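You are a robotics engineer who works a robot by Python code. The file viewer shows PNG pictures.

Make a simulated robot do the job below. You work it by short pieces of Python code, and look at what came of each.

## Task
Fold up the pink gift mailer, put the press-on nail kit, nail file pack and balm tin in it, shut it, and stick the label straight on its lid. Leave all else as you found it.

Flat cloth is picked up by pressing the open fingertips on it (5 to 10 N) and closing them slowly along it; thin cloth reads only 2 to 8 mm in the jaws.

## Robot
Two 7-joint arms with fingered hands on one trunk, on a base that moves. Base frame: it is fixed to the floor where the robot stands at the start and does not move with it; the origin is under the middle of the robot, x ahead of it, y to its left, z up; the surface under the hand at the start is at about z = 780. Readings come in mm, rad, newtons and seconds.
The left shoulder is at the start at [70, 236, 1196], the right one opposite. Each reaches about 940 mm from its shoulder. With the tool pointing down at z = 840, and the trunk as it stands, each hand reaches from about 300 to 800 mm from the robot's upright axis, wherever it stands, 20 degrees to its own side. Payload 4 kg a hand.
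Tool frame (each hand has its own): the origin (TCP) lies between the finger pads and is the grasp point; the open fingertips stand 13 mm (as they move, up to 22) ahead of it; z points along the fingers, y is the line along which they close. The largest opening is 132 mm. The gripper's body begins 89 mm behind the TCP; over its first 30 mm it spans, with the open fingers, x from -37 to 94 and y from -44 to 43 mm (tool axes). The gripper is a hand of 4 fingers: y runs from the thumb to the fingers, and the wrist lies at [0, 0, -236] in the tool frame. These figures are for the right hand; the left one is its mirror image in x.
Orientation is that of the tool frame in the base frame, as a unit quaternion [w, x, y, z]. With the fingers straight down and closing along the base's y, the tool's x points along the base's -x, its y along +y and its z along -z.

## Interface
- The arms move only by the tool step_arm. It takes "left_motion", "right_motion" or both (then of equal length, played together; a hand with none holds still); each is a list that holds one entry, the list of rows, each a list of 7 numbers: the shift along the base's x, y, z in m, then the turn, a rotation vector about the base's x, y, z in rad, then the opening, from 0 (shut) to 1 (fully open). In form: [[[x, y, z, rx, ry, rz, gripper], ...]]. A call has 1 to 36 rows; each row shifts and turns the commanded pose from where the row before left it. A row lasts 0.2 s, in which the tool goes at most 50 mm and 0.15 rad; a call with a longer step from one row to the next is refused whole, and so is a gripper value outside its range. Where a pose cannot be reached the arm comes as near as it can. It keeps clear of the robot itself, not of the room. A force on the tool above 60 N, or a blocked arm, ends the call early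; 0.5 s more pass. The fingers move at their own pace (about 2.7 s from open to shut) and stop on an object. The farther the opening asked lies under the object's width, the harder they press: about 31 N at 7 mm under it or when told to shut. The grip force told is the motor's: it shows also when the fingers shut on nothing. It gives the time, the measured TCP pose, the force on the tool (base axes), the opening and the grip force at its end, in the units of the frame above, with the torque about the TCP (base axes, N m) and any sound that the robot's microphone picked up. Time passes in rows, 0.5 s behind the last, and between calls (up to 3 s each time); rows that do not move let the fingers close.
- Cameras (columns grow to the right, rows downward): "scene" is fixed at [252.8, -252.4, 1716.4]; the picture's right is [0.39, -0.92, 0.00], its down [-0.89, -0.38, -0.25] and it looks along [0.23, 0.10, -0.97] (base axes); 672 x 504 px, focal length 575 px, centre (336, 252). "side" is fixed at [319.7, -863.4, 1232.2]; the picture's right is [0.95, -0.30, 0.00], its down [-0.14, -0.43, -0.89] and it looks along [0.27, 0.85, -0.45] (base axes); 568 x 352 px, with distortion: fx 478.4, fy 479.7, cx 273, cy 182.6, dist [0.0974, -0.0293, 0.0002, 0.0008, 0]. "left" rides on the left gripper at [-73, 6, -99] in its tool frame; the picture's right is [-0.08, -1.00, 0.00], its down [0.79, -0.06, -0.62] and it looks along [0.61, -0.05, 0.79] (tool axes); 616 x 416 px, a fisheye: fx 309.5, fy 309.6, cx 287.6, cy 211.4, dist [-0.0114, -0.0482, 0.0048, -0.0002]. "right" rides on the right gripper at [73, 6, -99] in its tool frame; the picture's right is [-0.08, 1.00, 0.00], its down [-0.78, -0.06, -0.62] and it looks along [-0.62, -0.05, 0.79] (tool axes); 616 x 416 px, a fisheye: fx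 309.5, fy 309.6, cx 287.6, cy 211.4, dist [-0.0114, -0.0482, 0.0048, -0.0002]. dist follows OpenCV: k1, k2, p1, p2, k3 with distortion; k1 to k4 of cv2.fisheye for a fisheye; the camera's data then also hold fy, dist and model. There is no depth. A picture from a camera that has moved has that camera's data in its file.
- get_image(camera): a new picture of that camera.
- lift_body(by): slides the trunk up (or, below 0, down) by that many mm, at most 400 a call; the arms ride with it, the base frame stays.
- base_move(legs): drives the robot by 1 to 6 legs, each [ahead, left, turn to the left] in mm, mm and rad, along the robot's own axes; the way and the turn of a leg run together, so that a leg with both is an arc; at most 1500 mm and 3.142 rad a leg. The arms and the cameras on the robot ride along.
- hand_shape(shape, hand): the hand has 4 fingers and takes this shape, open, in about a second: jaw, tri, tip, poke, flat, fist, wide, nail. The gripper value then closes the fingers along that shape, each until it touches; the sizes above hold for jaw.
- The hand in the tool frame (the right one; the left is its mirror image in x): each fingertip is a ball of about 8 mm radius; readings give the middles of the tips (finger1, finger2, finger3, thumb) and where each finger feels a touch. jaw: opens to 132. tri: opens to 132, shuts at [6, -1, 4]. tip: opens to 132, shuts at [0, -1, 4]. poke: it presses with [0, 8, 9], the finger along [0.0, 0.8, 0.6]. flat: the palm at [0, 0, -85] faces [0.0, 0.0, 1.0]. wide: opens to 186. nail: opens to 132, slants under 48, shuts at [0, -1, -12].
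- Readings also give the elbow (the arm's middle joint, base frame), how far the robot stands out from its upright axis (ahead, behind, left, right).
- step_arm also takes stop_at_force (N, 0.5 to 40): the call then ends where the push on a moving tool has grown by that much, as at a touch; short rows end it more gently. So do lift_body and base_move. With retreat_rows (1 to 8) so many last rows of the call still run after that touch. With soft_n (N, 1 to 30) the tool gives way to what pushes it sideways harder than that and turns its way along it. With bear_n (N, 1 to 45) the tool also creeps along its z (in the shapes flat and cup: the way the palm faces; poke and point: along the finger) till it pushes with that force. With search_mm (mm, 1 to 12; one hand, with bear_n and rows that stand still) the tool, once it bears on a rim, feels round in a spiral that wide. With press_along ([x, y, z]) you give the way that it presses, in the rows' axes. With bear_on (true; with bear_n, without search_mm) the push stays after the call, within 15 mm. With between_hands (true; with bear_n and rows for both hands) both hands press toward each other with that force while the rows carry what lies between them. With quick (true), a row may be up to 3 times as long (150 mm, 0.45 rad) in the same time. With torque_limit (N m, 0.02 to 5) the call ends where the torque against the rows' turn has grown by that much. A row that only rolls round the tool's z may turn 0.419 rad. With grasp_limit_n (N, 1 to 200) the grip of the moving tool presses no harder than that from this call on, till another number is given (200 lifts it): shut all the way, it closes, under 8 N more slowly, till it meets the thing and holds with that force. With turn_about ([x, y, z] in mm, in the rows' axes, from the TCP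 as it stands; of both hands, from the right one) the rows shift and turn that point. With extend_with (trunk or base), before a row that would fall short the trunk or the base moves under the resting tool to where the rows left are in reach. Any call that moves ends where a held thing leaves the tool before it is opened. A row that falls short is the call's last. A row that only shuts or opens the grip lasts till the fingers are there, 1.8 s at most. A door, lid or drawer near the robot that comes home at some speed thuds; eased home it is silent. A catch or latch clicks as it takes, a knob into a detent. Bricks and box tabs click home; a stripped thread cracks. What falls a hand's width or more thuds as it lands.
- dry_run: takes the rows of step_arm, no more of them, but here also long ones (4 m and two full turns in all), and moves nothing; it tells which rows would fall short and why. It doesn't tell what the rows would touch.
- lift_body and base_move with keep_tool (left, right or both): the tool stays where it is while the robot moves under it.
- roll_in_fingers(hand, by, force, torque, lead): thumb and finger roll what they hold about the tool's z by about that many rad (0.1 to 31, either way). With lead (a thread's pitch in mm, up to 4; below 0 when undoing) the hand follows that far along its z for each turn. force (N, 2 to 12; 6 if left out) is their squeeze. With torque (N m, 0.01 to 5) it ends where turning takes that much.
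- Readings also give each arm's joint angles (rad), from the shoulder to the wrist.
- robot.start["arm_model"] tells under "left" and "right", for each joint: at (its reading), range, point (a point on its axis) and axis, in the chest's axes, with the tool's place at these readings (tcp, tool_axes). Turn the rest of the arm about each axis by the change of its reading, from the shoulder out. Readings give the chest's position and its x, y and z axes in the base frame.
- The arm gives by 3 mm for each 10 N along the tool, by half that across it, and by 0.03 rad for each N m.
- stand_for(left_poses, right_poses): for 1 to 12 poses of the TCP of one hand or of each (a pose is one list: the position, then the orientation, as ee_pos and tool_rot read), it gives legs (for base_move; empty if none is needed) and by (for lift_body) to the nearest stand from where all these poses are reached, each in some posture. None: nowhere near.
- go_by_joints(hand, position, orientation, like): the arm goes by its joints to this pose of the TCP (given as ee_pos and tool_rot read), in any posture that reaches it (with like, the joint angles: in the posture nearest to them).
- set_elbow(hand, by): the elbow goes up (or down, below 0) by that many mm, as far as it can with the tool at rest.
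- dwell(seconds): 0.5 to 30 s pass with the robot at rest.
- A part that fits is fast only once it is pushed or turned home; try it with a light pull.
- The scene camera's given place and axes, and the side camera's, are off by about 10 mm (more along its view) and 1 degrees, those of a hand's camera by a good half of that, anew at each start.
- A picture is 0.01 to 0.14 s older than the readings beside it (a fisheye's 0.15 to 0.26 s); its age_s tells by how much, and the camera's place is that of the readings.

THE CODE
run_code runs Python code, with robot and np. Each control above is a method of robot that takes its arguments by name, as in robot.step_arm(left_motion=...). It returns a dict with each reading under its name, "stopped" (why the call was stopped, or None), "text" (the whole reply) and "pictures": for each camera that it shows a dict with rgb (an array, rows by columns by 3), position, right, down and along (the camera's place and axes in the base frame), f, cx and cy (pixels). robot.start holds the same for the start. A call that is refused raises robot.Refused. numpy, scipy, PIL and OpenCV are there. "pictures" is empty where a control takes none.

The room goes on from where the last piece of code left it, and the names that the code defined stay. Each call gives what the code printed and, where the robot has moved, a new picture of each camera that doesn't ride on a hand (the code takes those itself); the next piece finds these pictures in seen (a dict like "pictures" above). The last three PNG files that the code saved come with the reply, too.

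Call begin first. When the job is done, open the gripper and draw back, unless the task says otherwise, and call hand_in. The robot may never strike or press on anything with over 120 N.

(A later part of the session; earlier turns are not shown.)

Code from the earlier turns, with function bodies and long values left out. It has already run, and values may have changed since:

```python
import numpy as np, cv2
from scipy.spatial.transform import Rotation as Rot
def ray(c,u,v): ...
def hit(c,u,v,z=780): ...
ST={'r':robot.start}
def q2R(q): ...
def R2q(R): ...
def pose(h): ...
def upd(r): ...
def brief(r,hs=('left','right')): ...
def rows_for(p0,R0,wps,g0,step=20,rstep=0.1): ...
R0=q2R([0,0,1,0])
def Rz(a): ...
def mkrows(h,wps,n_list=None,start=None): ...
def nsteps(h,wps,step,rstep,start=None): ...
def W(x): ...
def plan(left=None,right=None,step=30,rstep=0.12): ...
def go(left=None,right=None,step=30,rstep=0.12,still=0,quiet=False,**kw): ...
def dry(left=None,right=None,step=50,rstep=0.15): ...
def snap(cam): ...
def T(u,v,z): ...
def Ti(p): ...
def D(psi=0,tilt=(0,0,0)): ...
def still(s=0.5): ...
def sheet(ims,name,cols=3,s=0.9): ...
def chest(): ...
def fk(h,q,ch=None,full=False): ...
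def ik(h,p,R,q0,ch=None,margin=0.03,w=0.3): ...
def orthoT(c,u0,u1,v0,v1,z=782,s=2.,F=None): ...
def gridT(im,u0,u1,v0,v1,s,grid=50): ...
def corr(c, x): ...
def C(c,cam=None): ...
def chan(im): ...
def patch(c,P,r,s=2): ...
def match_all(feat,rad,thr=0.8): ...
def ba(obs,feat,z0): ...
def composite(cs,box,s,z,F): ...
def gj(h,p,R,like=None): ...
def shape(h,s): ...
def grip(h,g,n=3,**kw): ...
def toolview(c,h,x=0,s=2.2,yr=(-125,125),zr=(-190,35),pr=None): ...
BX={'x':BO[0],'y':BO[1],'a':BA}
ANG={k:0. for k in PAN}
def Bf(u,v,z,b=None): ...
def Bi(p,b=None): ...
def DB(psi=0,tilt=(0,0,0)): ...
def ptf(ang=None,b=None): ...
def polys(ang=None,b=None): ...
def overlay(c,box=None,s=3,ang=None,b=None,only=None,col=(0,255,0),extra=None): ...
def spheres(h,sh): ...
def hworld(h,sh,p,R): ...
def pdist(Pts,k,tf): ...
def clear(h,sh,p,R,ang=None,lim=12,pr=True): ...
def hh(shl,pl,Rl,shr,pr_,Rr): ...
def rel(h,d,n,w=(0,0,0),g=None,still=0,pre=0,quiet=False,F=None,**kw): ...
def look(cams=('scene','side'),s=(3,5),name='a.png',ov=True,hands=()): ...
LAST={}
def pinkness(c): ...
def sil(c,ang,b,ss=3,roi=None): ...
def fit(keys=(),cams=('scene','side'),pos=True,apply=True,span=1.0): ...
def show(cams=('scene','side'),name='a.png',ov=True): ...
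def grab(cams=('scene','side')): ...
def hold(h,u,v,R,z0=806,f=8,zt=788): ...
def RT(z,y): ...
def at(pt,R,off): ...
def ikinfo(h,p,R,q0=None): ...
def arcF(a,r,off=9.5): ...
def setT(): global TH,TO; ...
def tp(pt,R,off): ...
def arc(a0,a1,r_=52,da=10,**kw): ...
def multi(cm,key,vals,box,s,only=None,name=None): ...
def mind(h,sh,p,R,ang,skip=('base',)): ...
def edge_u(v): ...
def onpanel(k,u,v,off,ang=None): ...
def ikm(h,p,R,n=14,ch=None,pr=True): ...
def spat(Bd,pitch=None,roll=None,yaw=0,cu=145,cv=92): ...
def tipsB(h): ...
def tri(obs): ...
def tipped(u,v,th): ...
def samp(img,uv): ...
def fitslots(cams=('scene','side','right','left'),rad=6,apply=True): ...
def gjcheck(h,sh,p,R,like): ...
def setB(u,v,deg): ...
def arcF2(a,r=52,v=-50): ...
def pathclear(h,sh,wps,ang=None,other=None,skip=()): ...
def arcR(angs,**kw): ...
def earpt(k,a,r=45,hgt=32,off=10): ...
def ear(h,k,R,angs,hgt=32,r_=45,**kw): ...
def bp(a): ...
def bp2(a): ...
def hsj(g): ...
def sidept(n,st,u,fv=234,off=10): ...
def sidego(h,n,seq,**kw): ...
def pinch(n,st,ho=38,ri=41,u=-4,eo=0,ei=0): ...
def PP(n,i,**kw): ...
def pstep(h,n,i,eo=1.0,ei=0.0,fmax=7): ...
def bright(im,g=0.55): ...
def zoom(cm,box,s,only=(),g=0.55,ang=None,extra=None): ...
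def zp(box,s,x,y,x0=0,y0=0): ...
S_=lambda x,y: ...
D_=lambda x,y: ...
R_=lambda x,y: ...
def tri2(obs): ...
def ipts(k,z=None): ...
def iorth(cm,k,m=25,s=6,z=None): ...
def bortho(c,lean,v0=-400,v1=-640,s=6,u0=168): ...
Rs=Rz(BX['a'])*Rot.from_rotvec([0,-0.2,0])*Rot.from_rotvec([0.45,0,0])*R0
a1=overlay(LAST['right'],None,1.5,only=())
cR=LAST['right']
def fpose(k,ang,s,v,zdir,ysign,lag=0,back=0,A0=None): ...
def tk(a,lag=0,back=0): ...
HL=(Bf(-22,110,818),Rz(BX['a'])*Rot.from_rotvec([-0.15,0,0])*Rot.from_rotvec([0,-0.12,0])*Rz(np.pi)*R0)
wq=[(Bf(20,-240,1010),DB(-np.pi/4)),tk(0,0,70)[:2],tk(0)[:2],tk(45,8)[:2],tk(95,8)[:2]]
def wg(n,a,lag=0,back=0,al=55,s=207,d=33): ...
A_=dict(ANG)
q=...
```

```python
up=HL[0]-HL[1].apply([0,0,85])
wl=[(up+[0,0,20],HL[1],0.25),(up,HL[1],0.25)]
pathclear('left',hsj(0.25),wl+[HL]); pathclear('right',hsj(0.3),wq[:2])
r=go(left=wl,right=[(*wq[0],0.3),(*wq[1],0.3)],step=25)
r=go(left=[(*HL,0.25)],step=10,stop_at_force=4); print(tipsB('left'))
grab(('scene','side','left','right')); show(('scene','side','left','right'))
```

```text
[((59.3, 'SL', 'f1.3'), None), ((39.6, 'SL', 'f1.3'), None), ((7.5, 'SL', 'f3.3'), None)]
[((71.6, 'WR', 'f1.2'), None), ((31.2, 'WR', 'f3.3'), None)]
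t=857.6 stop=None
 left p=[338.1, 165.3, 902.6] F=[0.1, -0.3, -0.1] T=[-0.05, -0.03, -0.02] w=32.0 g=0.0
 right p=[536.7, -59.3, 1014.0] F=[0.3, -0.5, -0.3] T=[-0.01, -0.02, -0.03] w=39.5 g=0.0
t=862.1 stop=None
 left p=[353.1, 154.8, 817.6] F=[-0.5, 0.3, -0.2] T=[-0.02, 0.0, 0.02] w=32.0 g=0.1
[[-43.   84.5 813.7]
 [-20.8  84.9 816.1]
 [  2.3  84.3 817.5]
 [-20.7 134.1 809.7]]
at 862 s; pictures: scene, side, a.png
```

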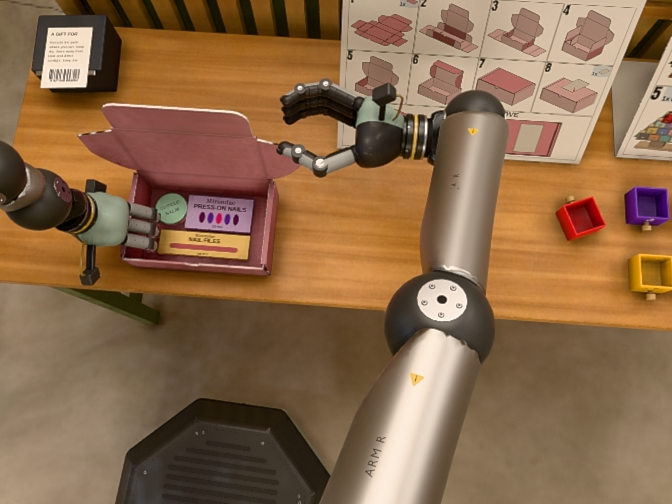

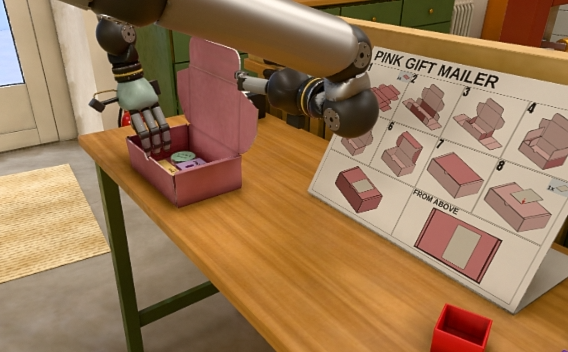

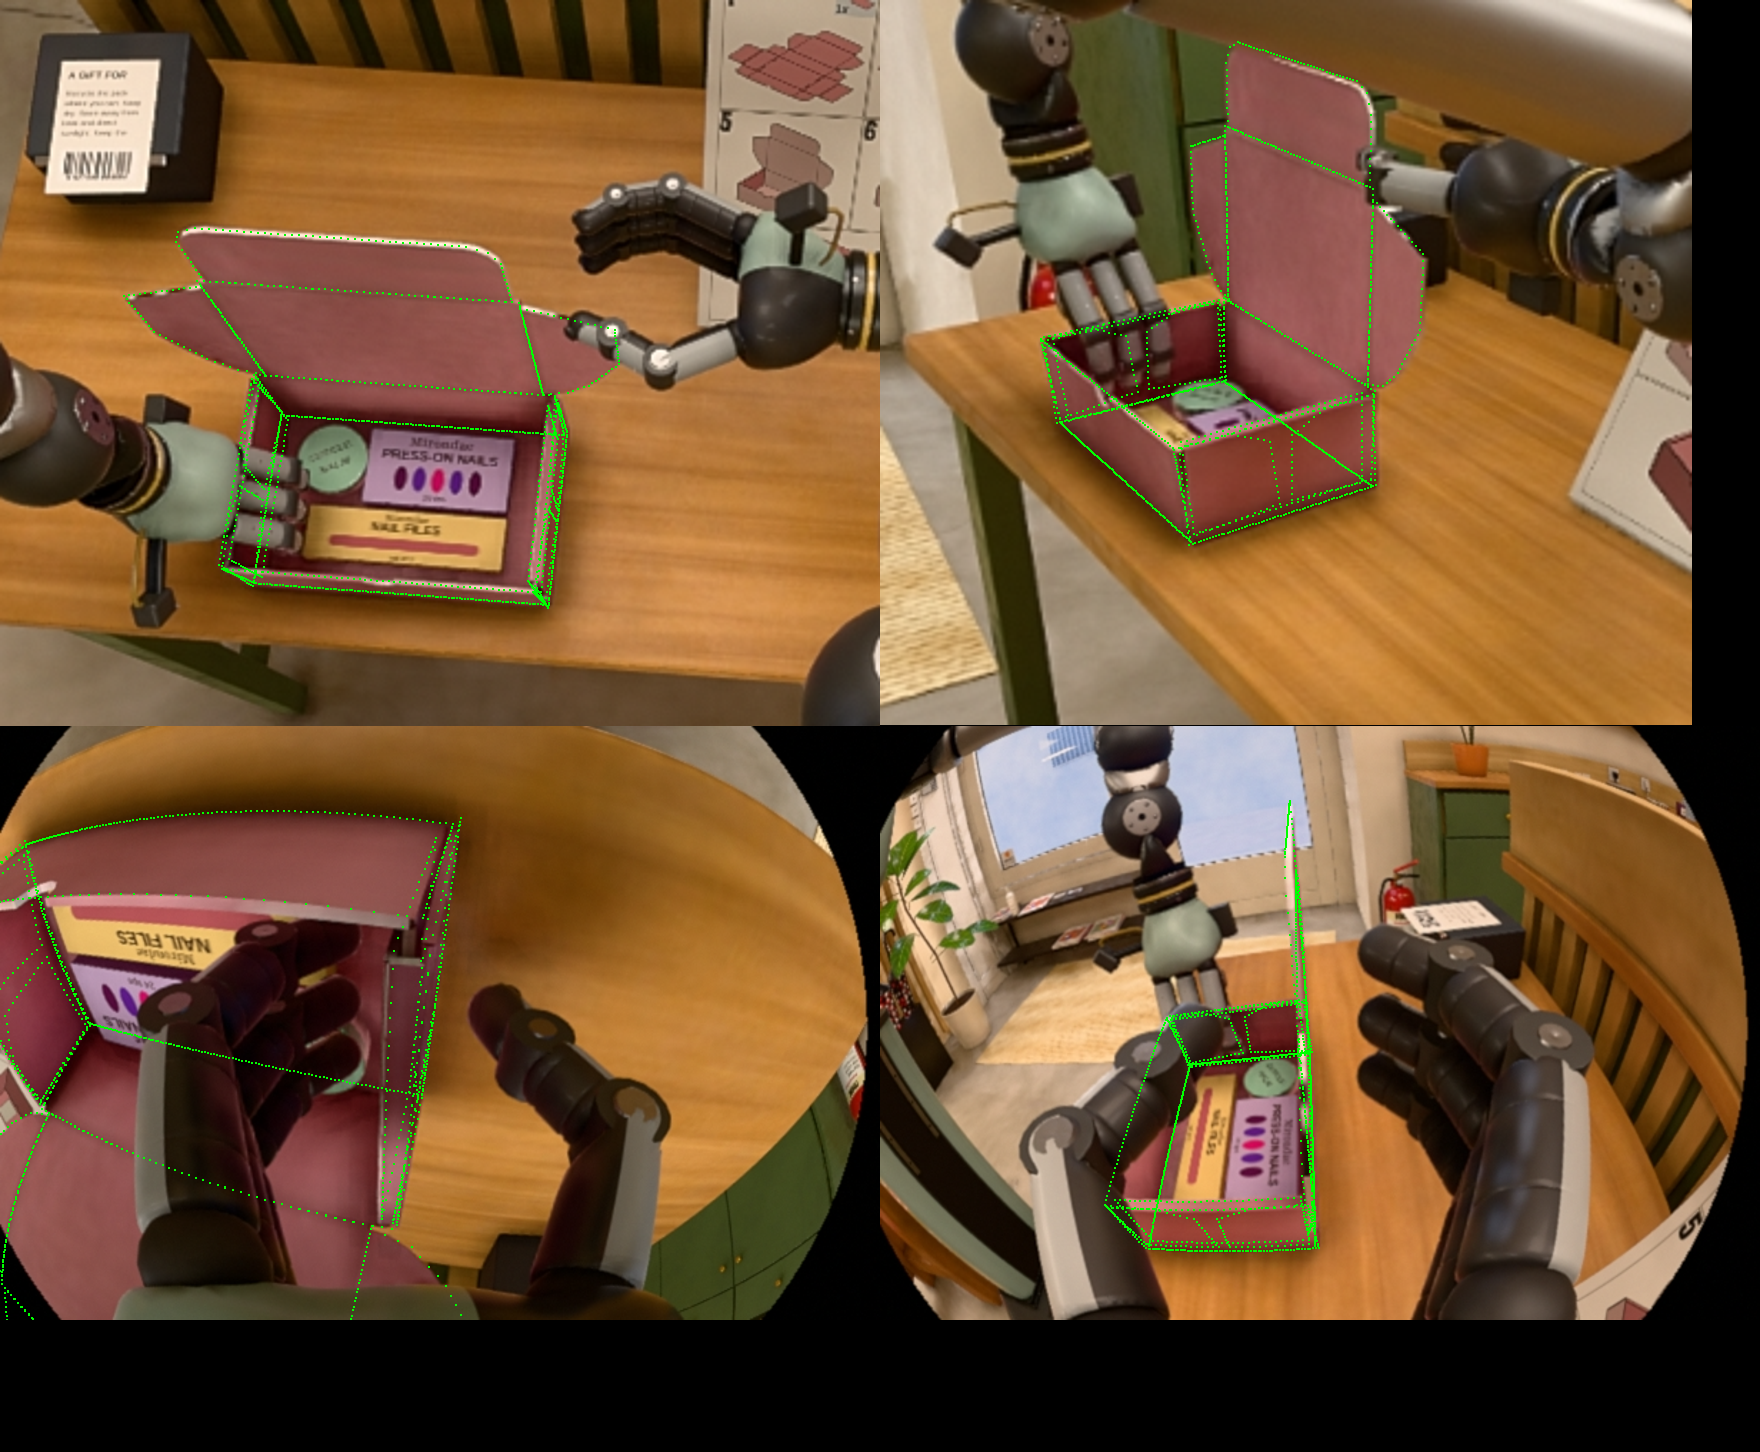

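```python
r=grip('left',0.0,5,grasp_limit_n=14); brief(r,('left',))
r=go(right=[(*tk(0)[:2],0.2)],step=10,stop_at_force=3,still=1); print(tipsB('right'),onpanel('tuck',304,-79,0),Bi(onpanel('tuck',304,-79,0)))
r=grip('right',0.0,5,grasp_limit_n=28); brief(r,('right',))
r=go(right=[tk(a,min(8,a*0.3))[:2] for a in (10,20,30,45)],step=6,rstep=0.06,stop_at_force=12,still=2)
ANG['tuck']=45
grab(('scene','side','left','right')); show(('scene','side','left','right'))
```

```text
t=864.0 stop=None
 left p=[353.0, 154.8, 817.4] F=[-0.3, -0.3, -0.4] T=[0.04, -0.04, -0.06] w=4.4 g=13.7
  | left_mean force: [0.27, -0.21, 0.12]
  | left_touch: [[-22.8, 2.3, 4.3], [0.0, 2.7, 5.6], [23.1, 3.1, 4.7], [0.4, -7.2, 4.0]]
  | right_mean force: [0.06, 0.01, 0.05]
t=867.4 stop=None
 right p=[515.2, 6.5, 1016.4] F=[-0.3, -0.4, 0.9] T=[0.01, 0.01, -0.02] w=26.6 g=0.1
  | left_touch: [[-23.2, 2.4, 4.3], [0.2, 1.3, 5.2], [22.5, 3.0, 5.4], [0.0, -6.4, 4.2]]
[[ 108.7  -76.8 1037.8]
 [ 107.   -77.5 1014.6]
 [ 104.6  -77.3  991.9]
 [  63.3  -80.  1018.1]] [ 513.19084607    9.6731619  1016.28906935] [  84.95338789  -79.         1016.28906935]
t=869.6 stop=None
 right p=[514.8, 7.0, 1016.7] F=[-0.8, 1.9, 0.0] T=[-0.01, -0.07, -0.07] w=1.2 g=28.2
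  | left_mean force: [0.12, -0.58, 0.35]
  | left_touch: [[-23.0, 1.8, 3.7], [-0.2, 2.3, 5.7], [22.8, 3.5, 5.2], [0.3, -7.8, 5.1]]
  | right_mean force: [0.03, 0.2, 0.09]
  | right_touch: [[22.6, -0.1, 5.0], [0.3, 0.4, 5.4], [-23.0, 0.1, 4.6], [-0.7, -4.0, 3.3]]
t=873.7 stop=None
 right p=[493.1, 0.4, 1010.8] F=[-2.5, 2.3, 1.3] T=[0.03, 0.3, 0.03] w=1.1 g=28.2
  | left_mean force: [1.62, -1.49, 0.58]
  | left_touch: [[-23.0, 3.0, 4.6], [0.4, 3.3, 5.1], [23.4, 3.3, 4.8], [0.0, -6.3, 5.0]]
  | right_mean force: [-2.69, 2.06, 1.14]
  | right_touch: [[24.7, 3.5, 5.3], [1.7, -0.2, 4.0], [-22.4, -3.2, 3.8], [-1.5, -2.8, 3.3]]
at 874 s; pictures: scene, side, a.png
```

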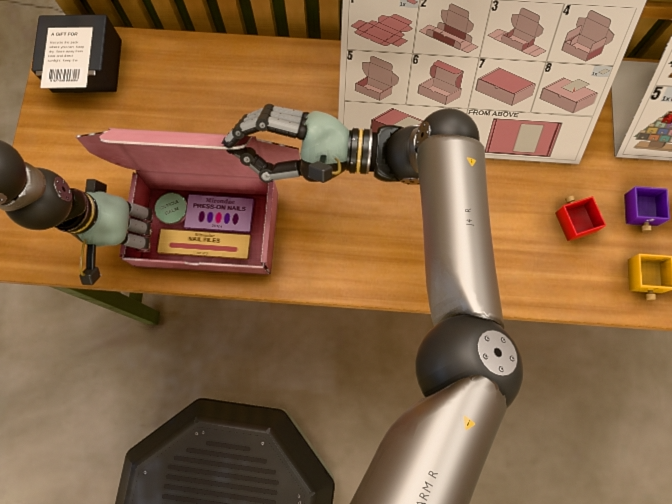

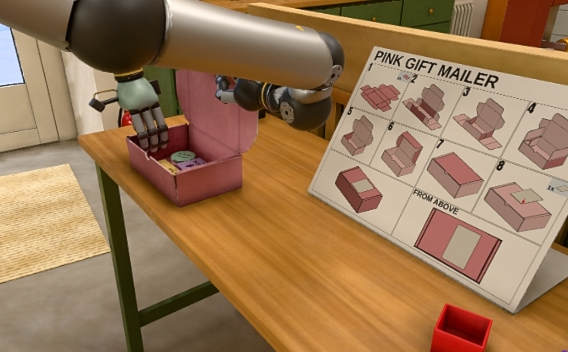

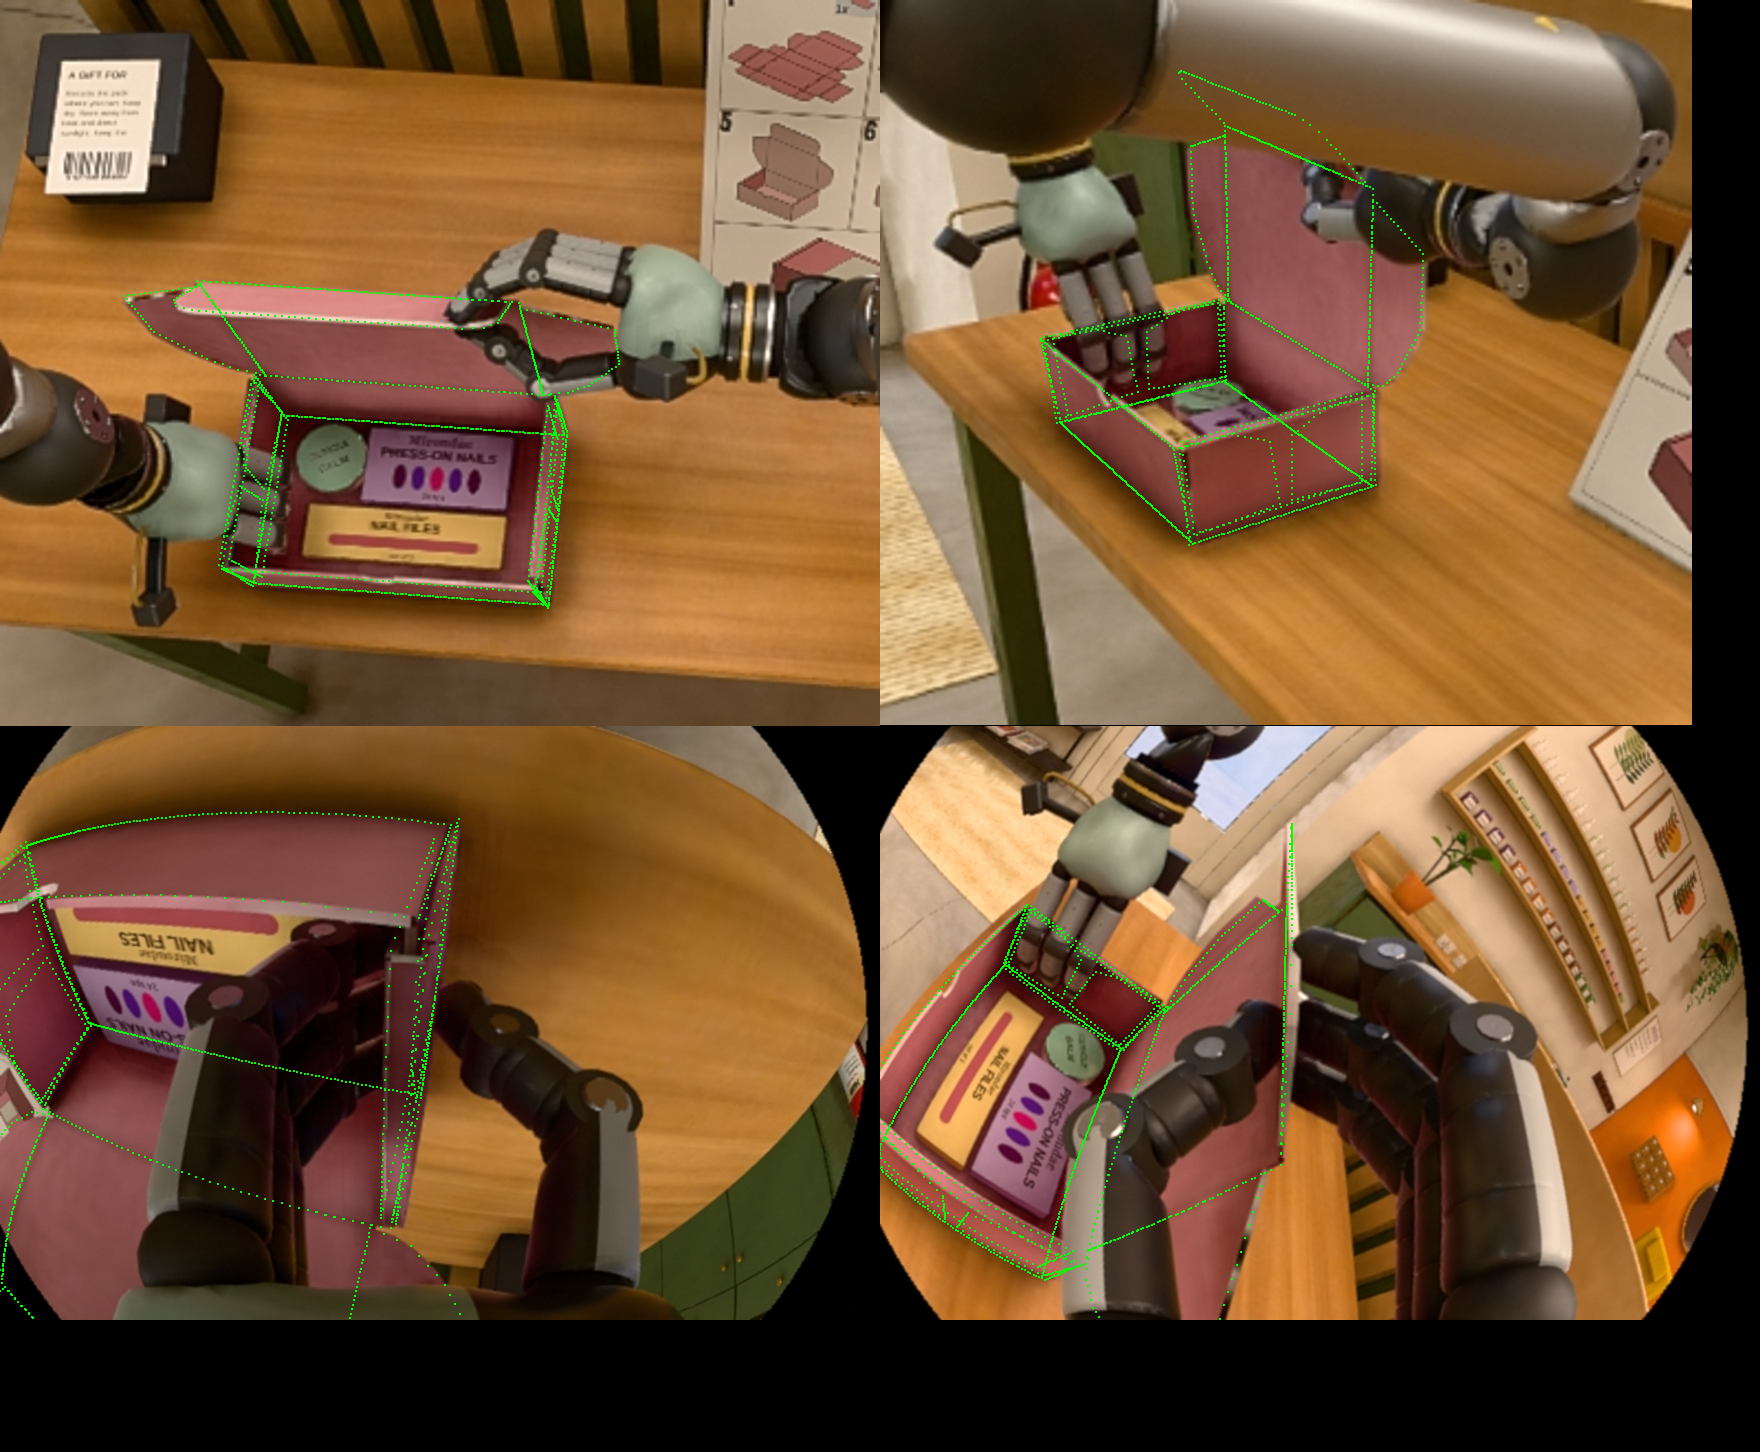

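```python
r=go(right=[tk(a,8)[:2] for a in (60,75,85,93)],step=6,rstep=0.06,stop_at_force=12,still=2)
for a,lag in ((80,4),(68,0)):
    r=go(right=[tk(a,lag)[:2]],step=6,rstep=0.06,still=3)
r=grip('right',0.2,4); brief(r,('right',))
r=go(right=[tk(68,0,70)[:2]],step=15)
ANG['tuck']=68
grab(('scene','side','left','right')); fit(('lid','tuck'),cams=('scene','side','right'),span=0.5); show(('scene','side','left','right'))
```

```text
t=877.4 stop=None
 right p=[481.9, -5.4, 986.7] F=[-3.3, 3.0, 0.2] T=[-0.04, 0.28, 0.05] w=1.1 g=28.2
  | left_mean force: [2.46, -3.15, 1.62]
  | left_touch: [[-23.7, 2.9, 5.3], [-0.7, 3.0, 4.8], [23.3, 2.5, 5.0], [0.3, -7.6, 4.9]]
  | right_mean force: [-3.0, 2.88, -0.05]
  | right_touch: [[23.8, 3.1, 5.1], [0.7, -0.3, 4.3], [-22.3, -2.7, 5.3], [-1.7, -3.2, 2.4]]
t=879.3 stop=None
 right p=[485.7, -4.4, 993.0] F=[-1.6, 3.9, -0.5] T=[-0.01, 0.1, -0.03] w=1.0 g=27.9
  | left_mean force: [1.82, -3.2, 1.69]
  | left_touch: [[-22.8, 2.6, 5.8], [0.3, 2.9, 4.5], [23.4, 3.2, 4.4], [0.2, -6.5, 5.1]]
  | right_mean force: [-1.65, 3.41, -0.23]
  | right_touch: [[23.8, 2.2, 3.6], [0.5, 0.1, 3.6], [-23.3, -1.5, 5.3], [-1.4, -3.1, 3.0]]
t=881.0 stop=None
 right p=[486.8, -2.3, 1000.4] F=[-2.3, 3.5, 0.0] T=[0.01, 0.0, -0.06] w=1.1 g=27.4
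  | left_mean force: [1.92, -3.04, 1.93]
  | left_touch: [[-22.4, 3.2, 4.4], [-0.2, 3.3, 5.4], [22.9, 3.6, 5.4], [-0.1, -7.0, 4.3]]
  | right_mean force: [-1.22, 3.56, -0.16]
  | right_touch: [[22.9, 0.4, 3.8], [-0.1, 0.4, 3.3], [-22.8, -0.4, 5.2], [0.1, -3.0, 3.4]]
t=883.6 stop=None
 right p=[488.1, -4.7, 1000.3] F=[0.2, 0.6, 0.4] T=[0.01, 0.01, 0.03] w=25.1 g=0.0
  | left_mean force: [0.24, -1.46, 0.91]
  | left_touch: [[-22.9, 3.4, 5.9], [0.2, 2.8, 4.8], [22.3, 2.9, 5.2], [0.0, -6.5, 5.0]]
  | right_mean force: [-0.04, 0.61, -0.25]
t=885.2 stop=None
 right p=[507.1, -69.1, 1002.1] F=[0.3, 0.1, -0.4] T=[0.01, -0.03, -0.01] w=25.1 g=0.1
  | left_touch: [[-23.1, 2.4, 5.0], [-0.3, 0.9, 5.1], [23.5, 2.6, 4.5], [-0.1, -6.8, 4.9]]
fit d [3.4 4.2 5.4 0.6 0. ] {'lid': np.float64(1.0), 'tuck': np.float64(68.0)} pose in B0 [-21.4  31.2] 4.78
at 885 s; pictures: scene, side, a.png
```

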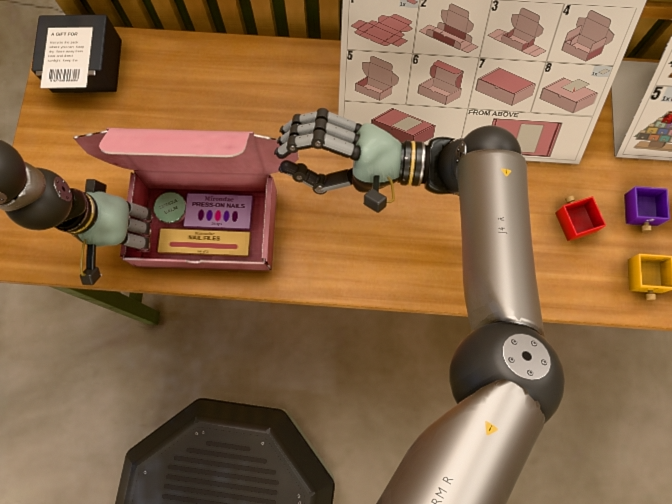

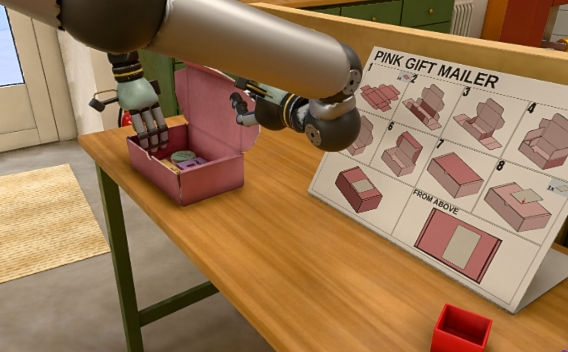

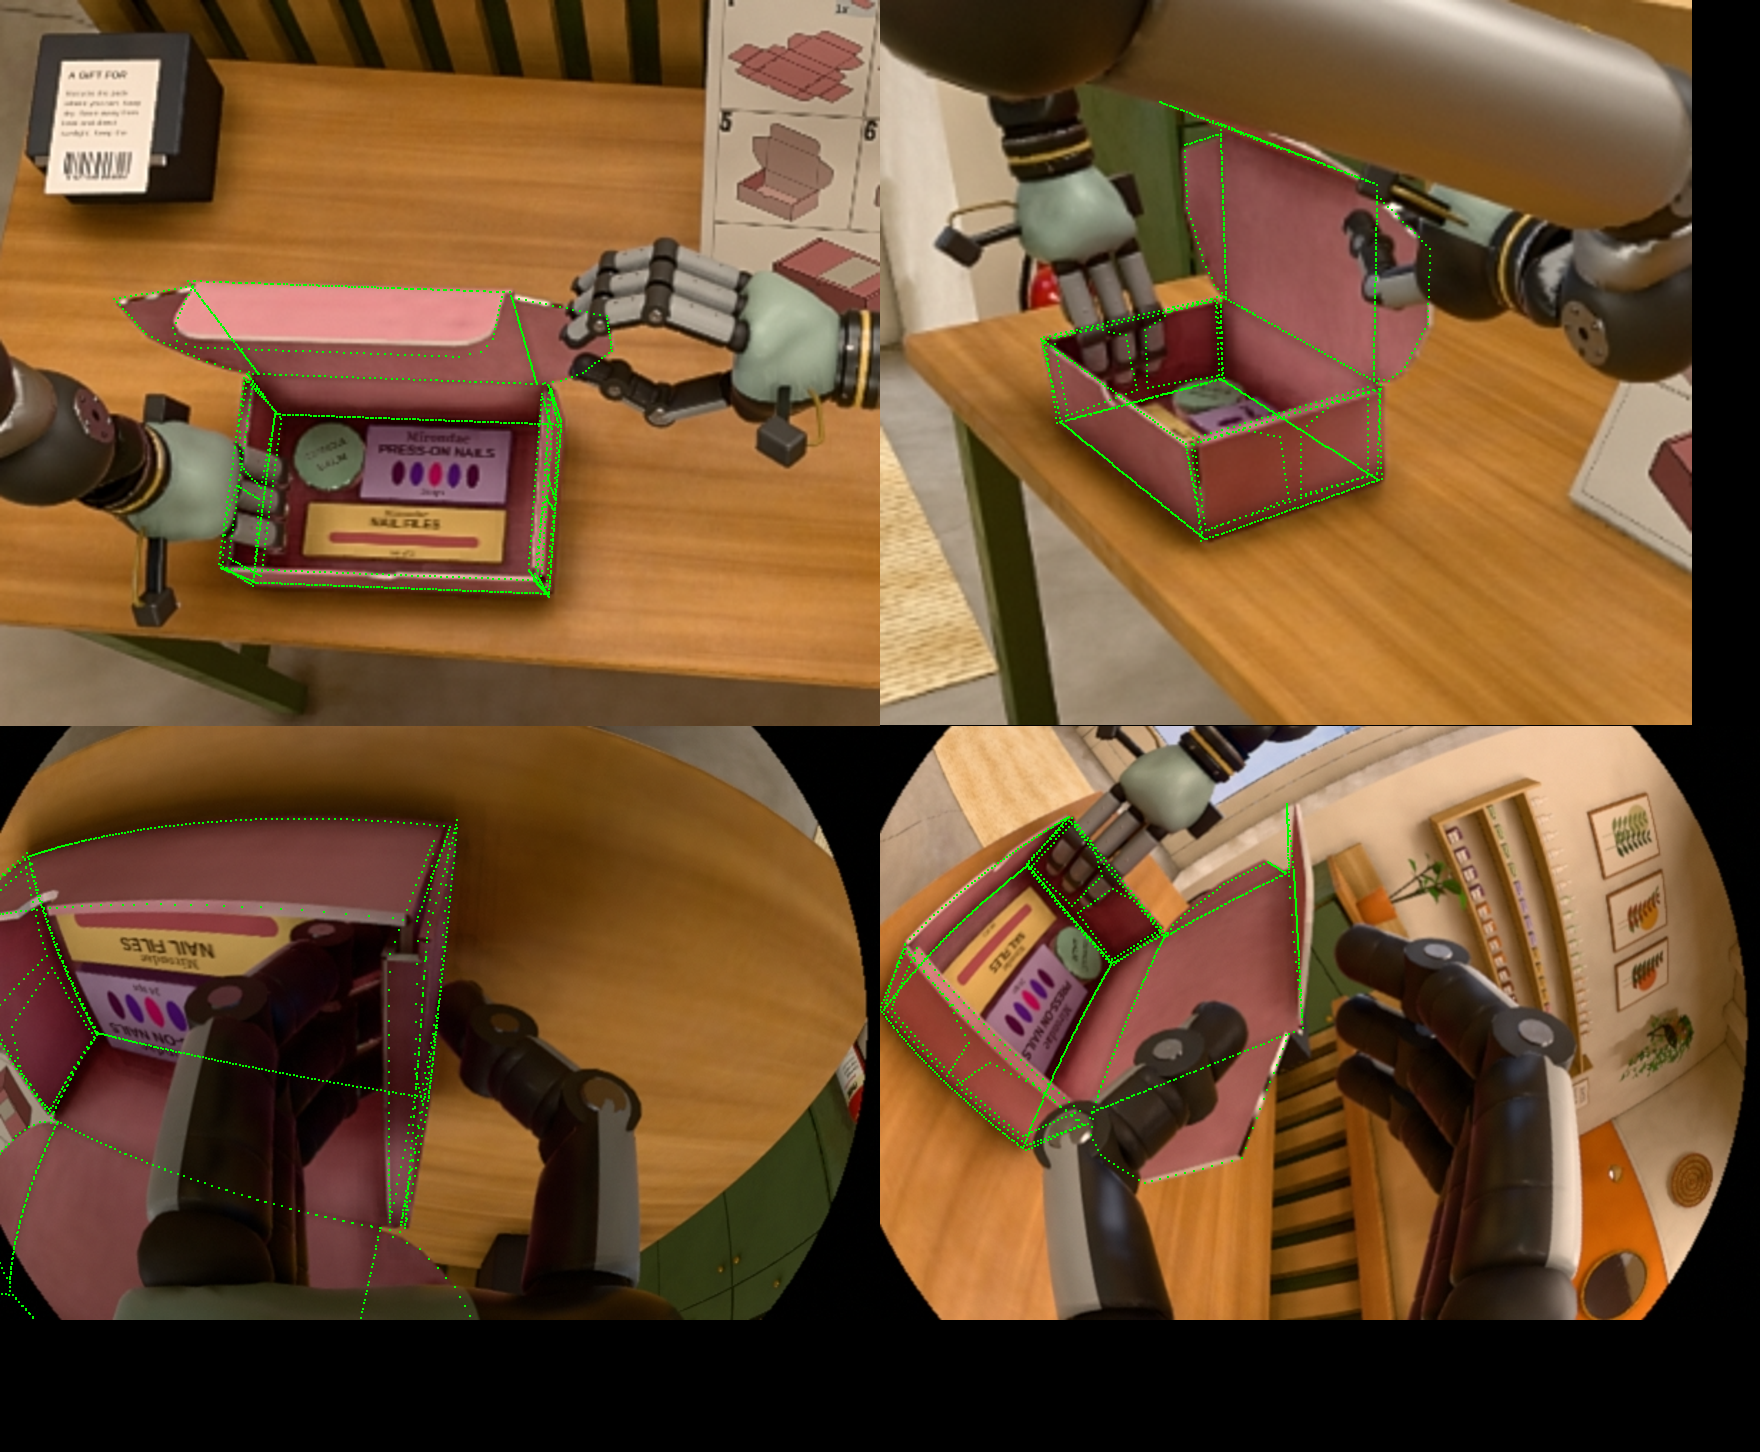

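```python
ANG.update(tuck=62)
r=grip('left',0.0,3,grasp_limit_n=24)
p1,R1,_=wg('R',0,0,110); p2,R2,_=wg('R',0,0,55)
w=[(tk(68,0,140)[0],pose('right')[1]),(p1,R1),(p2,R2)]
pathclear('right',hsj(0.2),w); dry(right=w+[wg('R',a,l)[:2] for a,l in ((0,0),(30,10),(60,12),(90,12),(110,12))])
r=go(right=w,step=25)
grab(('scene','side','left','right')); fit(('lid',),cams=('scene','side','right'),span=0.25); show(('scene','side','left','right'))
```

```text
[((36.4, 'WR', 'f3.3'), None), ((57.5, 'WR', 'th.3'), None), ((16.4, 'WR', 'f3.3'), None)]
right hand would fall short: row 8 (row 8: the arm is stretched; short by 4.0 mm and 0.105 rad; another posture of the arm reaches the last pose; with extend_with the robot looks for a place from which the rows are in reach)
right fingertips at the last pose, as now bent (base frame): [[477.0, 17.0, 902.0], [491.0, 14.0, 920.0], [505.0, 12.0, 938.0], [482.0, -27.0, 922.0]]
t=888.1 stop=None
 right p=[546.6, -127.1, 995.8] F=[0.2, -0.2, -0.6] T=[0.0, -0.01, 0.01] w=25.1 g=0.0
  | left_touch: [[-23.3, 3.6, 4.1], [0.2, 2.2, 4.9], [23.2, 1.6, 3.9], [0.0, -6.8, 5.0]]
  | right hand out of reach, approached as far as the arm can: row 9 (row 9: the arm is stretched; short by 4.0 mm and 0.122 rad)
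fit d [ 0.4 -0.4  1.   0. ] {'lid': np.float64(1.0)} pose in B0 [-21.1  30.7] 5.16
at 888 s; pictures: scene, side, a.png
```

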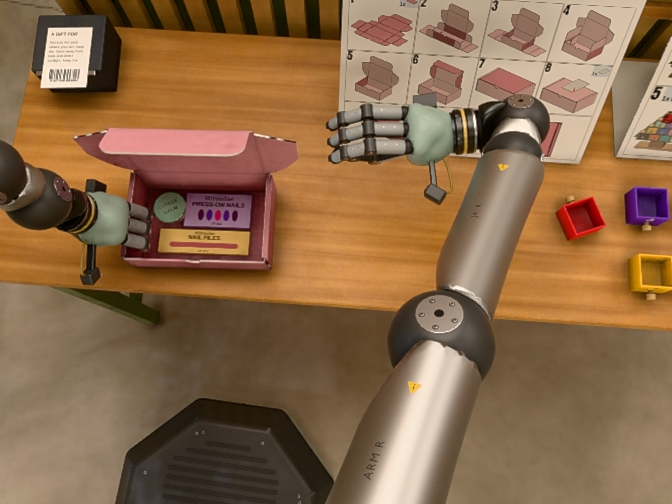

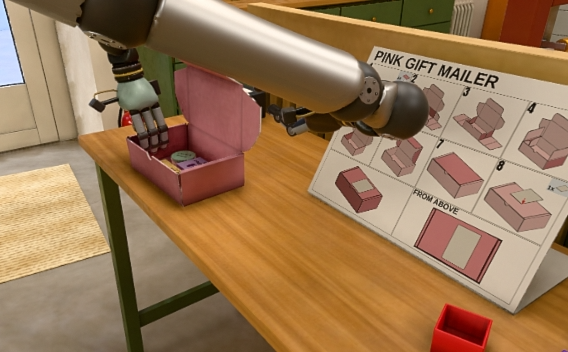

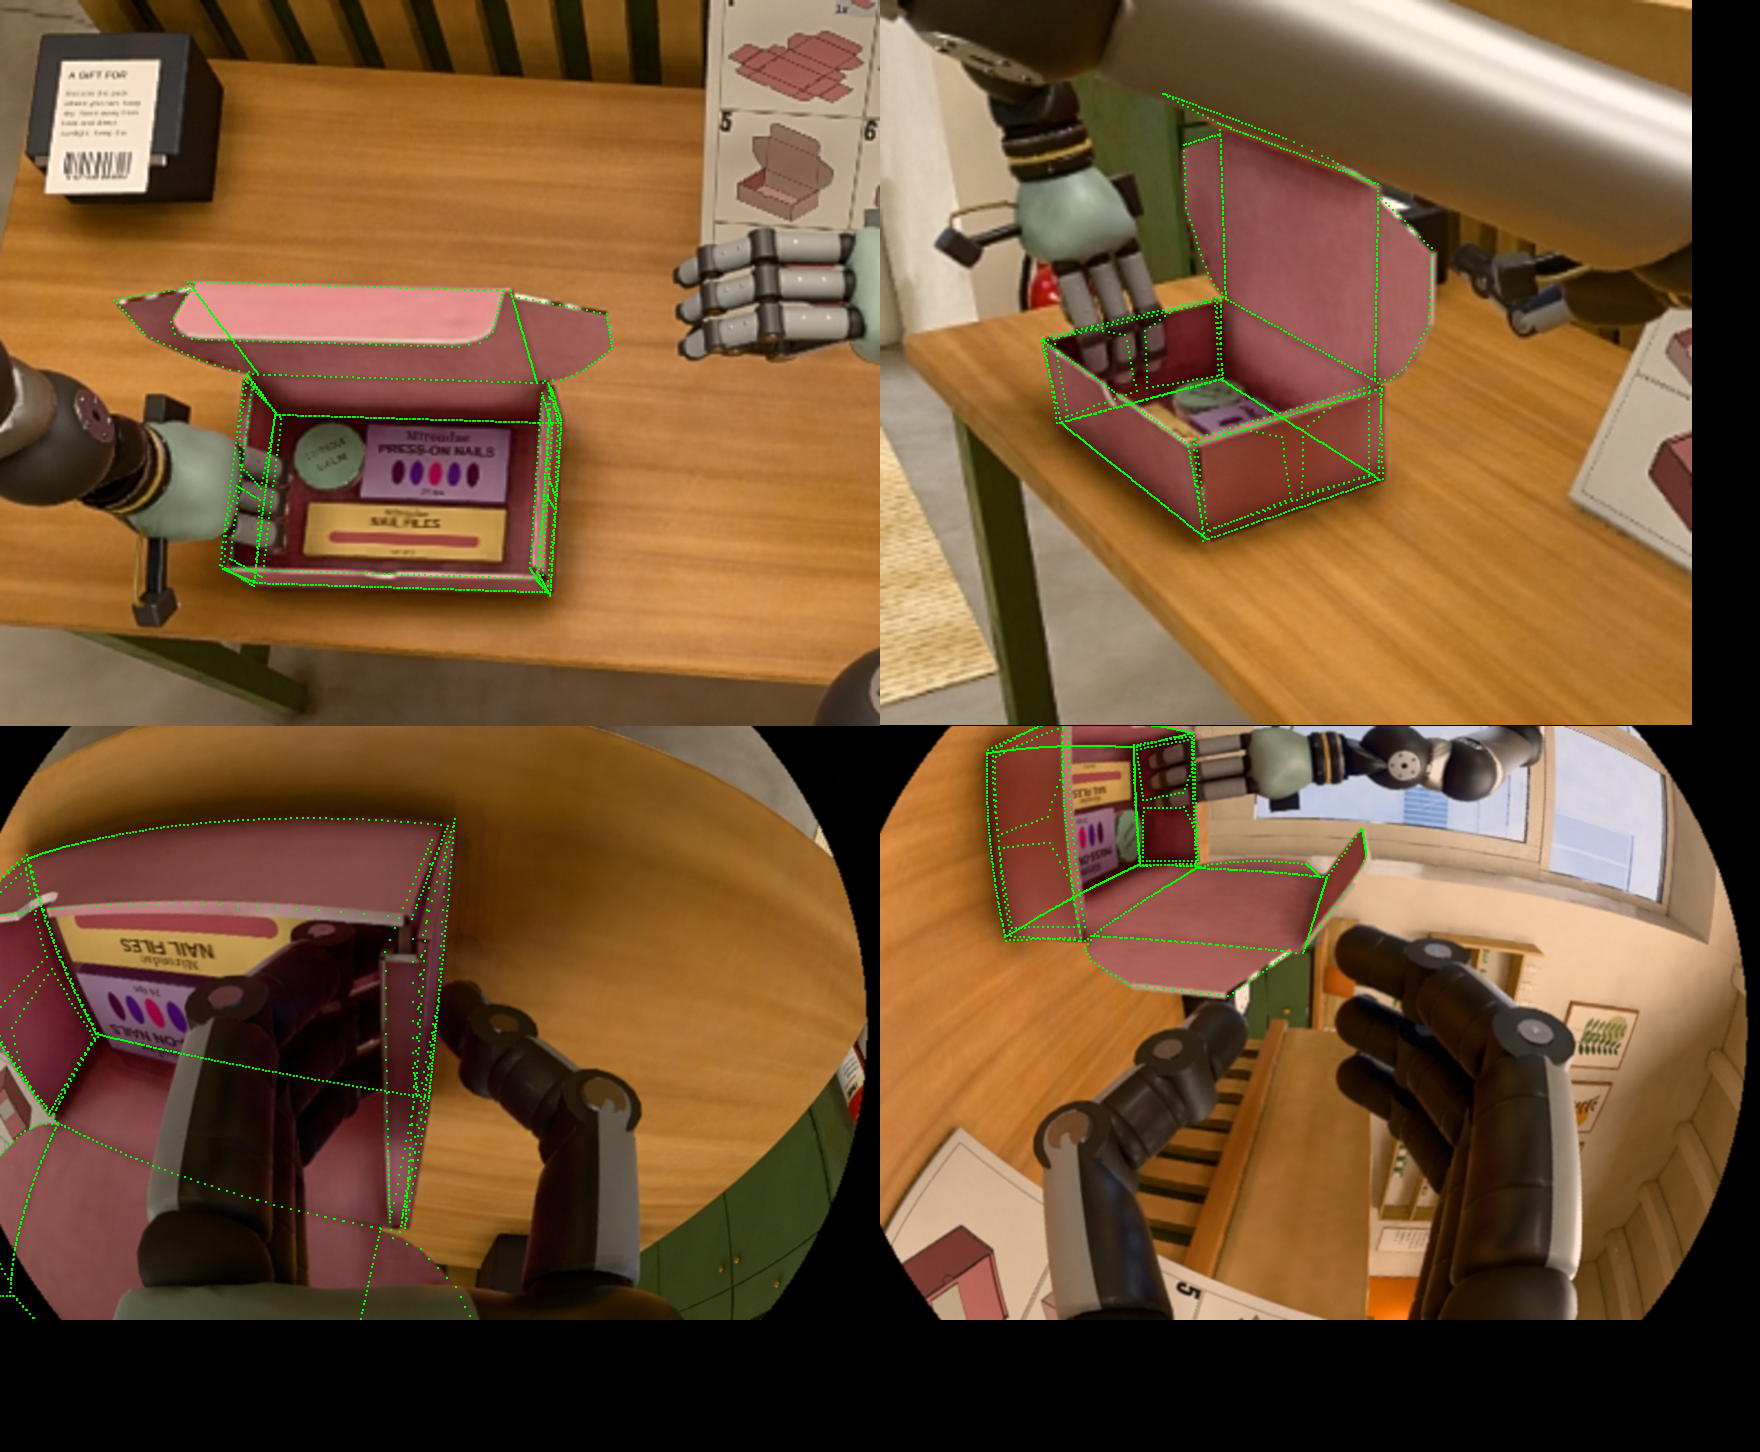

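```python
def okd(**kw):
    pl=plan(kw.get('left'),kw.get('right'),50,0.15); N=len(next(iter(pl.values()))[0])
    if N>36: pl=plan(kw.get('left'),kw.get('right'),50*N/28,0.15*N/28)
    r=robot.dry_run(**{h+'_motion':[v[0]] for h,v in pl.items()}); t=r['text'].split('\n')[0]
    ok='fall short' not in r['text']
    if not ok: print(r['text'][:400])
    return ok
print(ST['r']['right_joint angles'])
p1,R1,_=wg('R',0,0,90); p2,R2,_=wg('R',0,0,55)
w=[(Bf(20,-215,990),DB(0,(0.95,0,0))),(Bf(30,-215,985),R1),(p1,R1),(p2,R2)]
pathclear('right',hsj(0.2),w)
if okd(right=w+[wg('R',a,l)[:2] for a,l in ((0,0),(30,10),(60,12),(90,12),(110,12))]):
    r=go(right=w,step=25)
    grab(('scene','side','left','right')); fit(('lid',),cams=('scene','side','right'),span=0.25); show(('scene','side','left','right'))
```

```text
[1.164, 0.387, -1.803, 0.202, 0.009, 1.883, 0.99]
[((58.3, 'WR', 'th.3'), None), ((53.5, 'WR', 'th.3'), None), ((42.0, 'WR', 'f3.3'), None), ((16.4, 'WR', 'f3.3'), None)]
t=893.5 stop=None
 right p=[548.1, -81.4, 954.8] F=[-0.3, -0.5, -0.7] T=[-0.02, -0.02, -0.01] w=25.1 g=0.0
  | left_touch: [[-22.7, 3.2, 4.7], [-0.2, 2.1, 6.2], [23.1, 1.8, 4.0], [-0.1, -6.7, 4.9]]
fit d [1.5 0.  1.1 0. ] {'lid': np.float64(1.0)} pose in B0 [-19.6  30.3] 5.59
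at 894 s; pictures: scene, side, a.png
```

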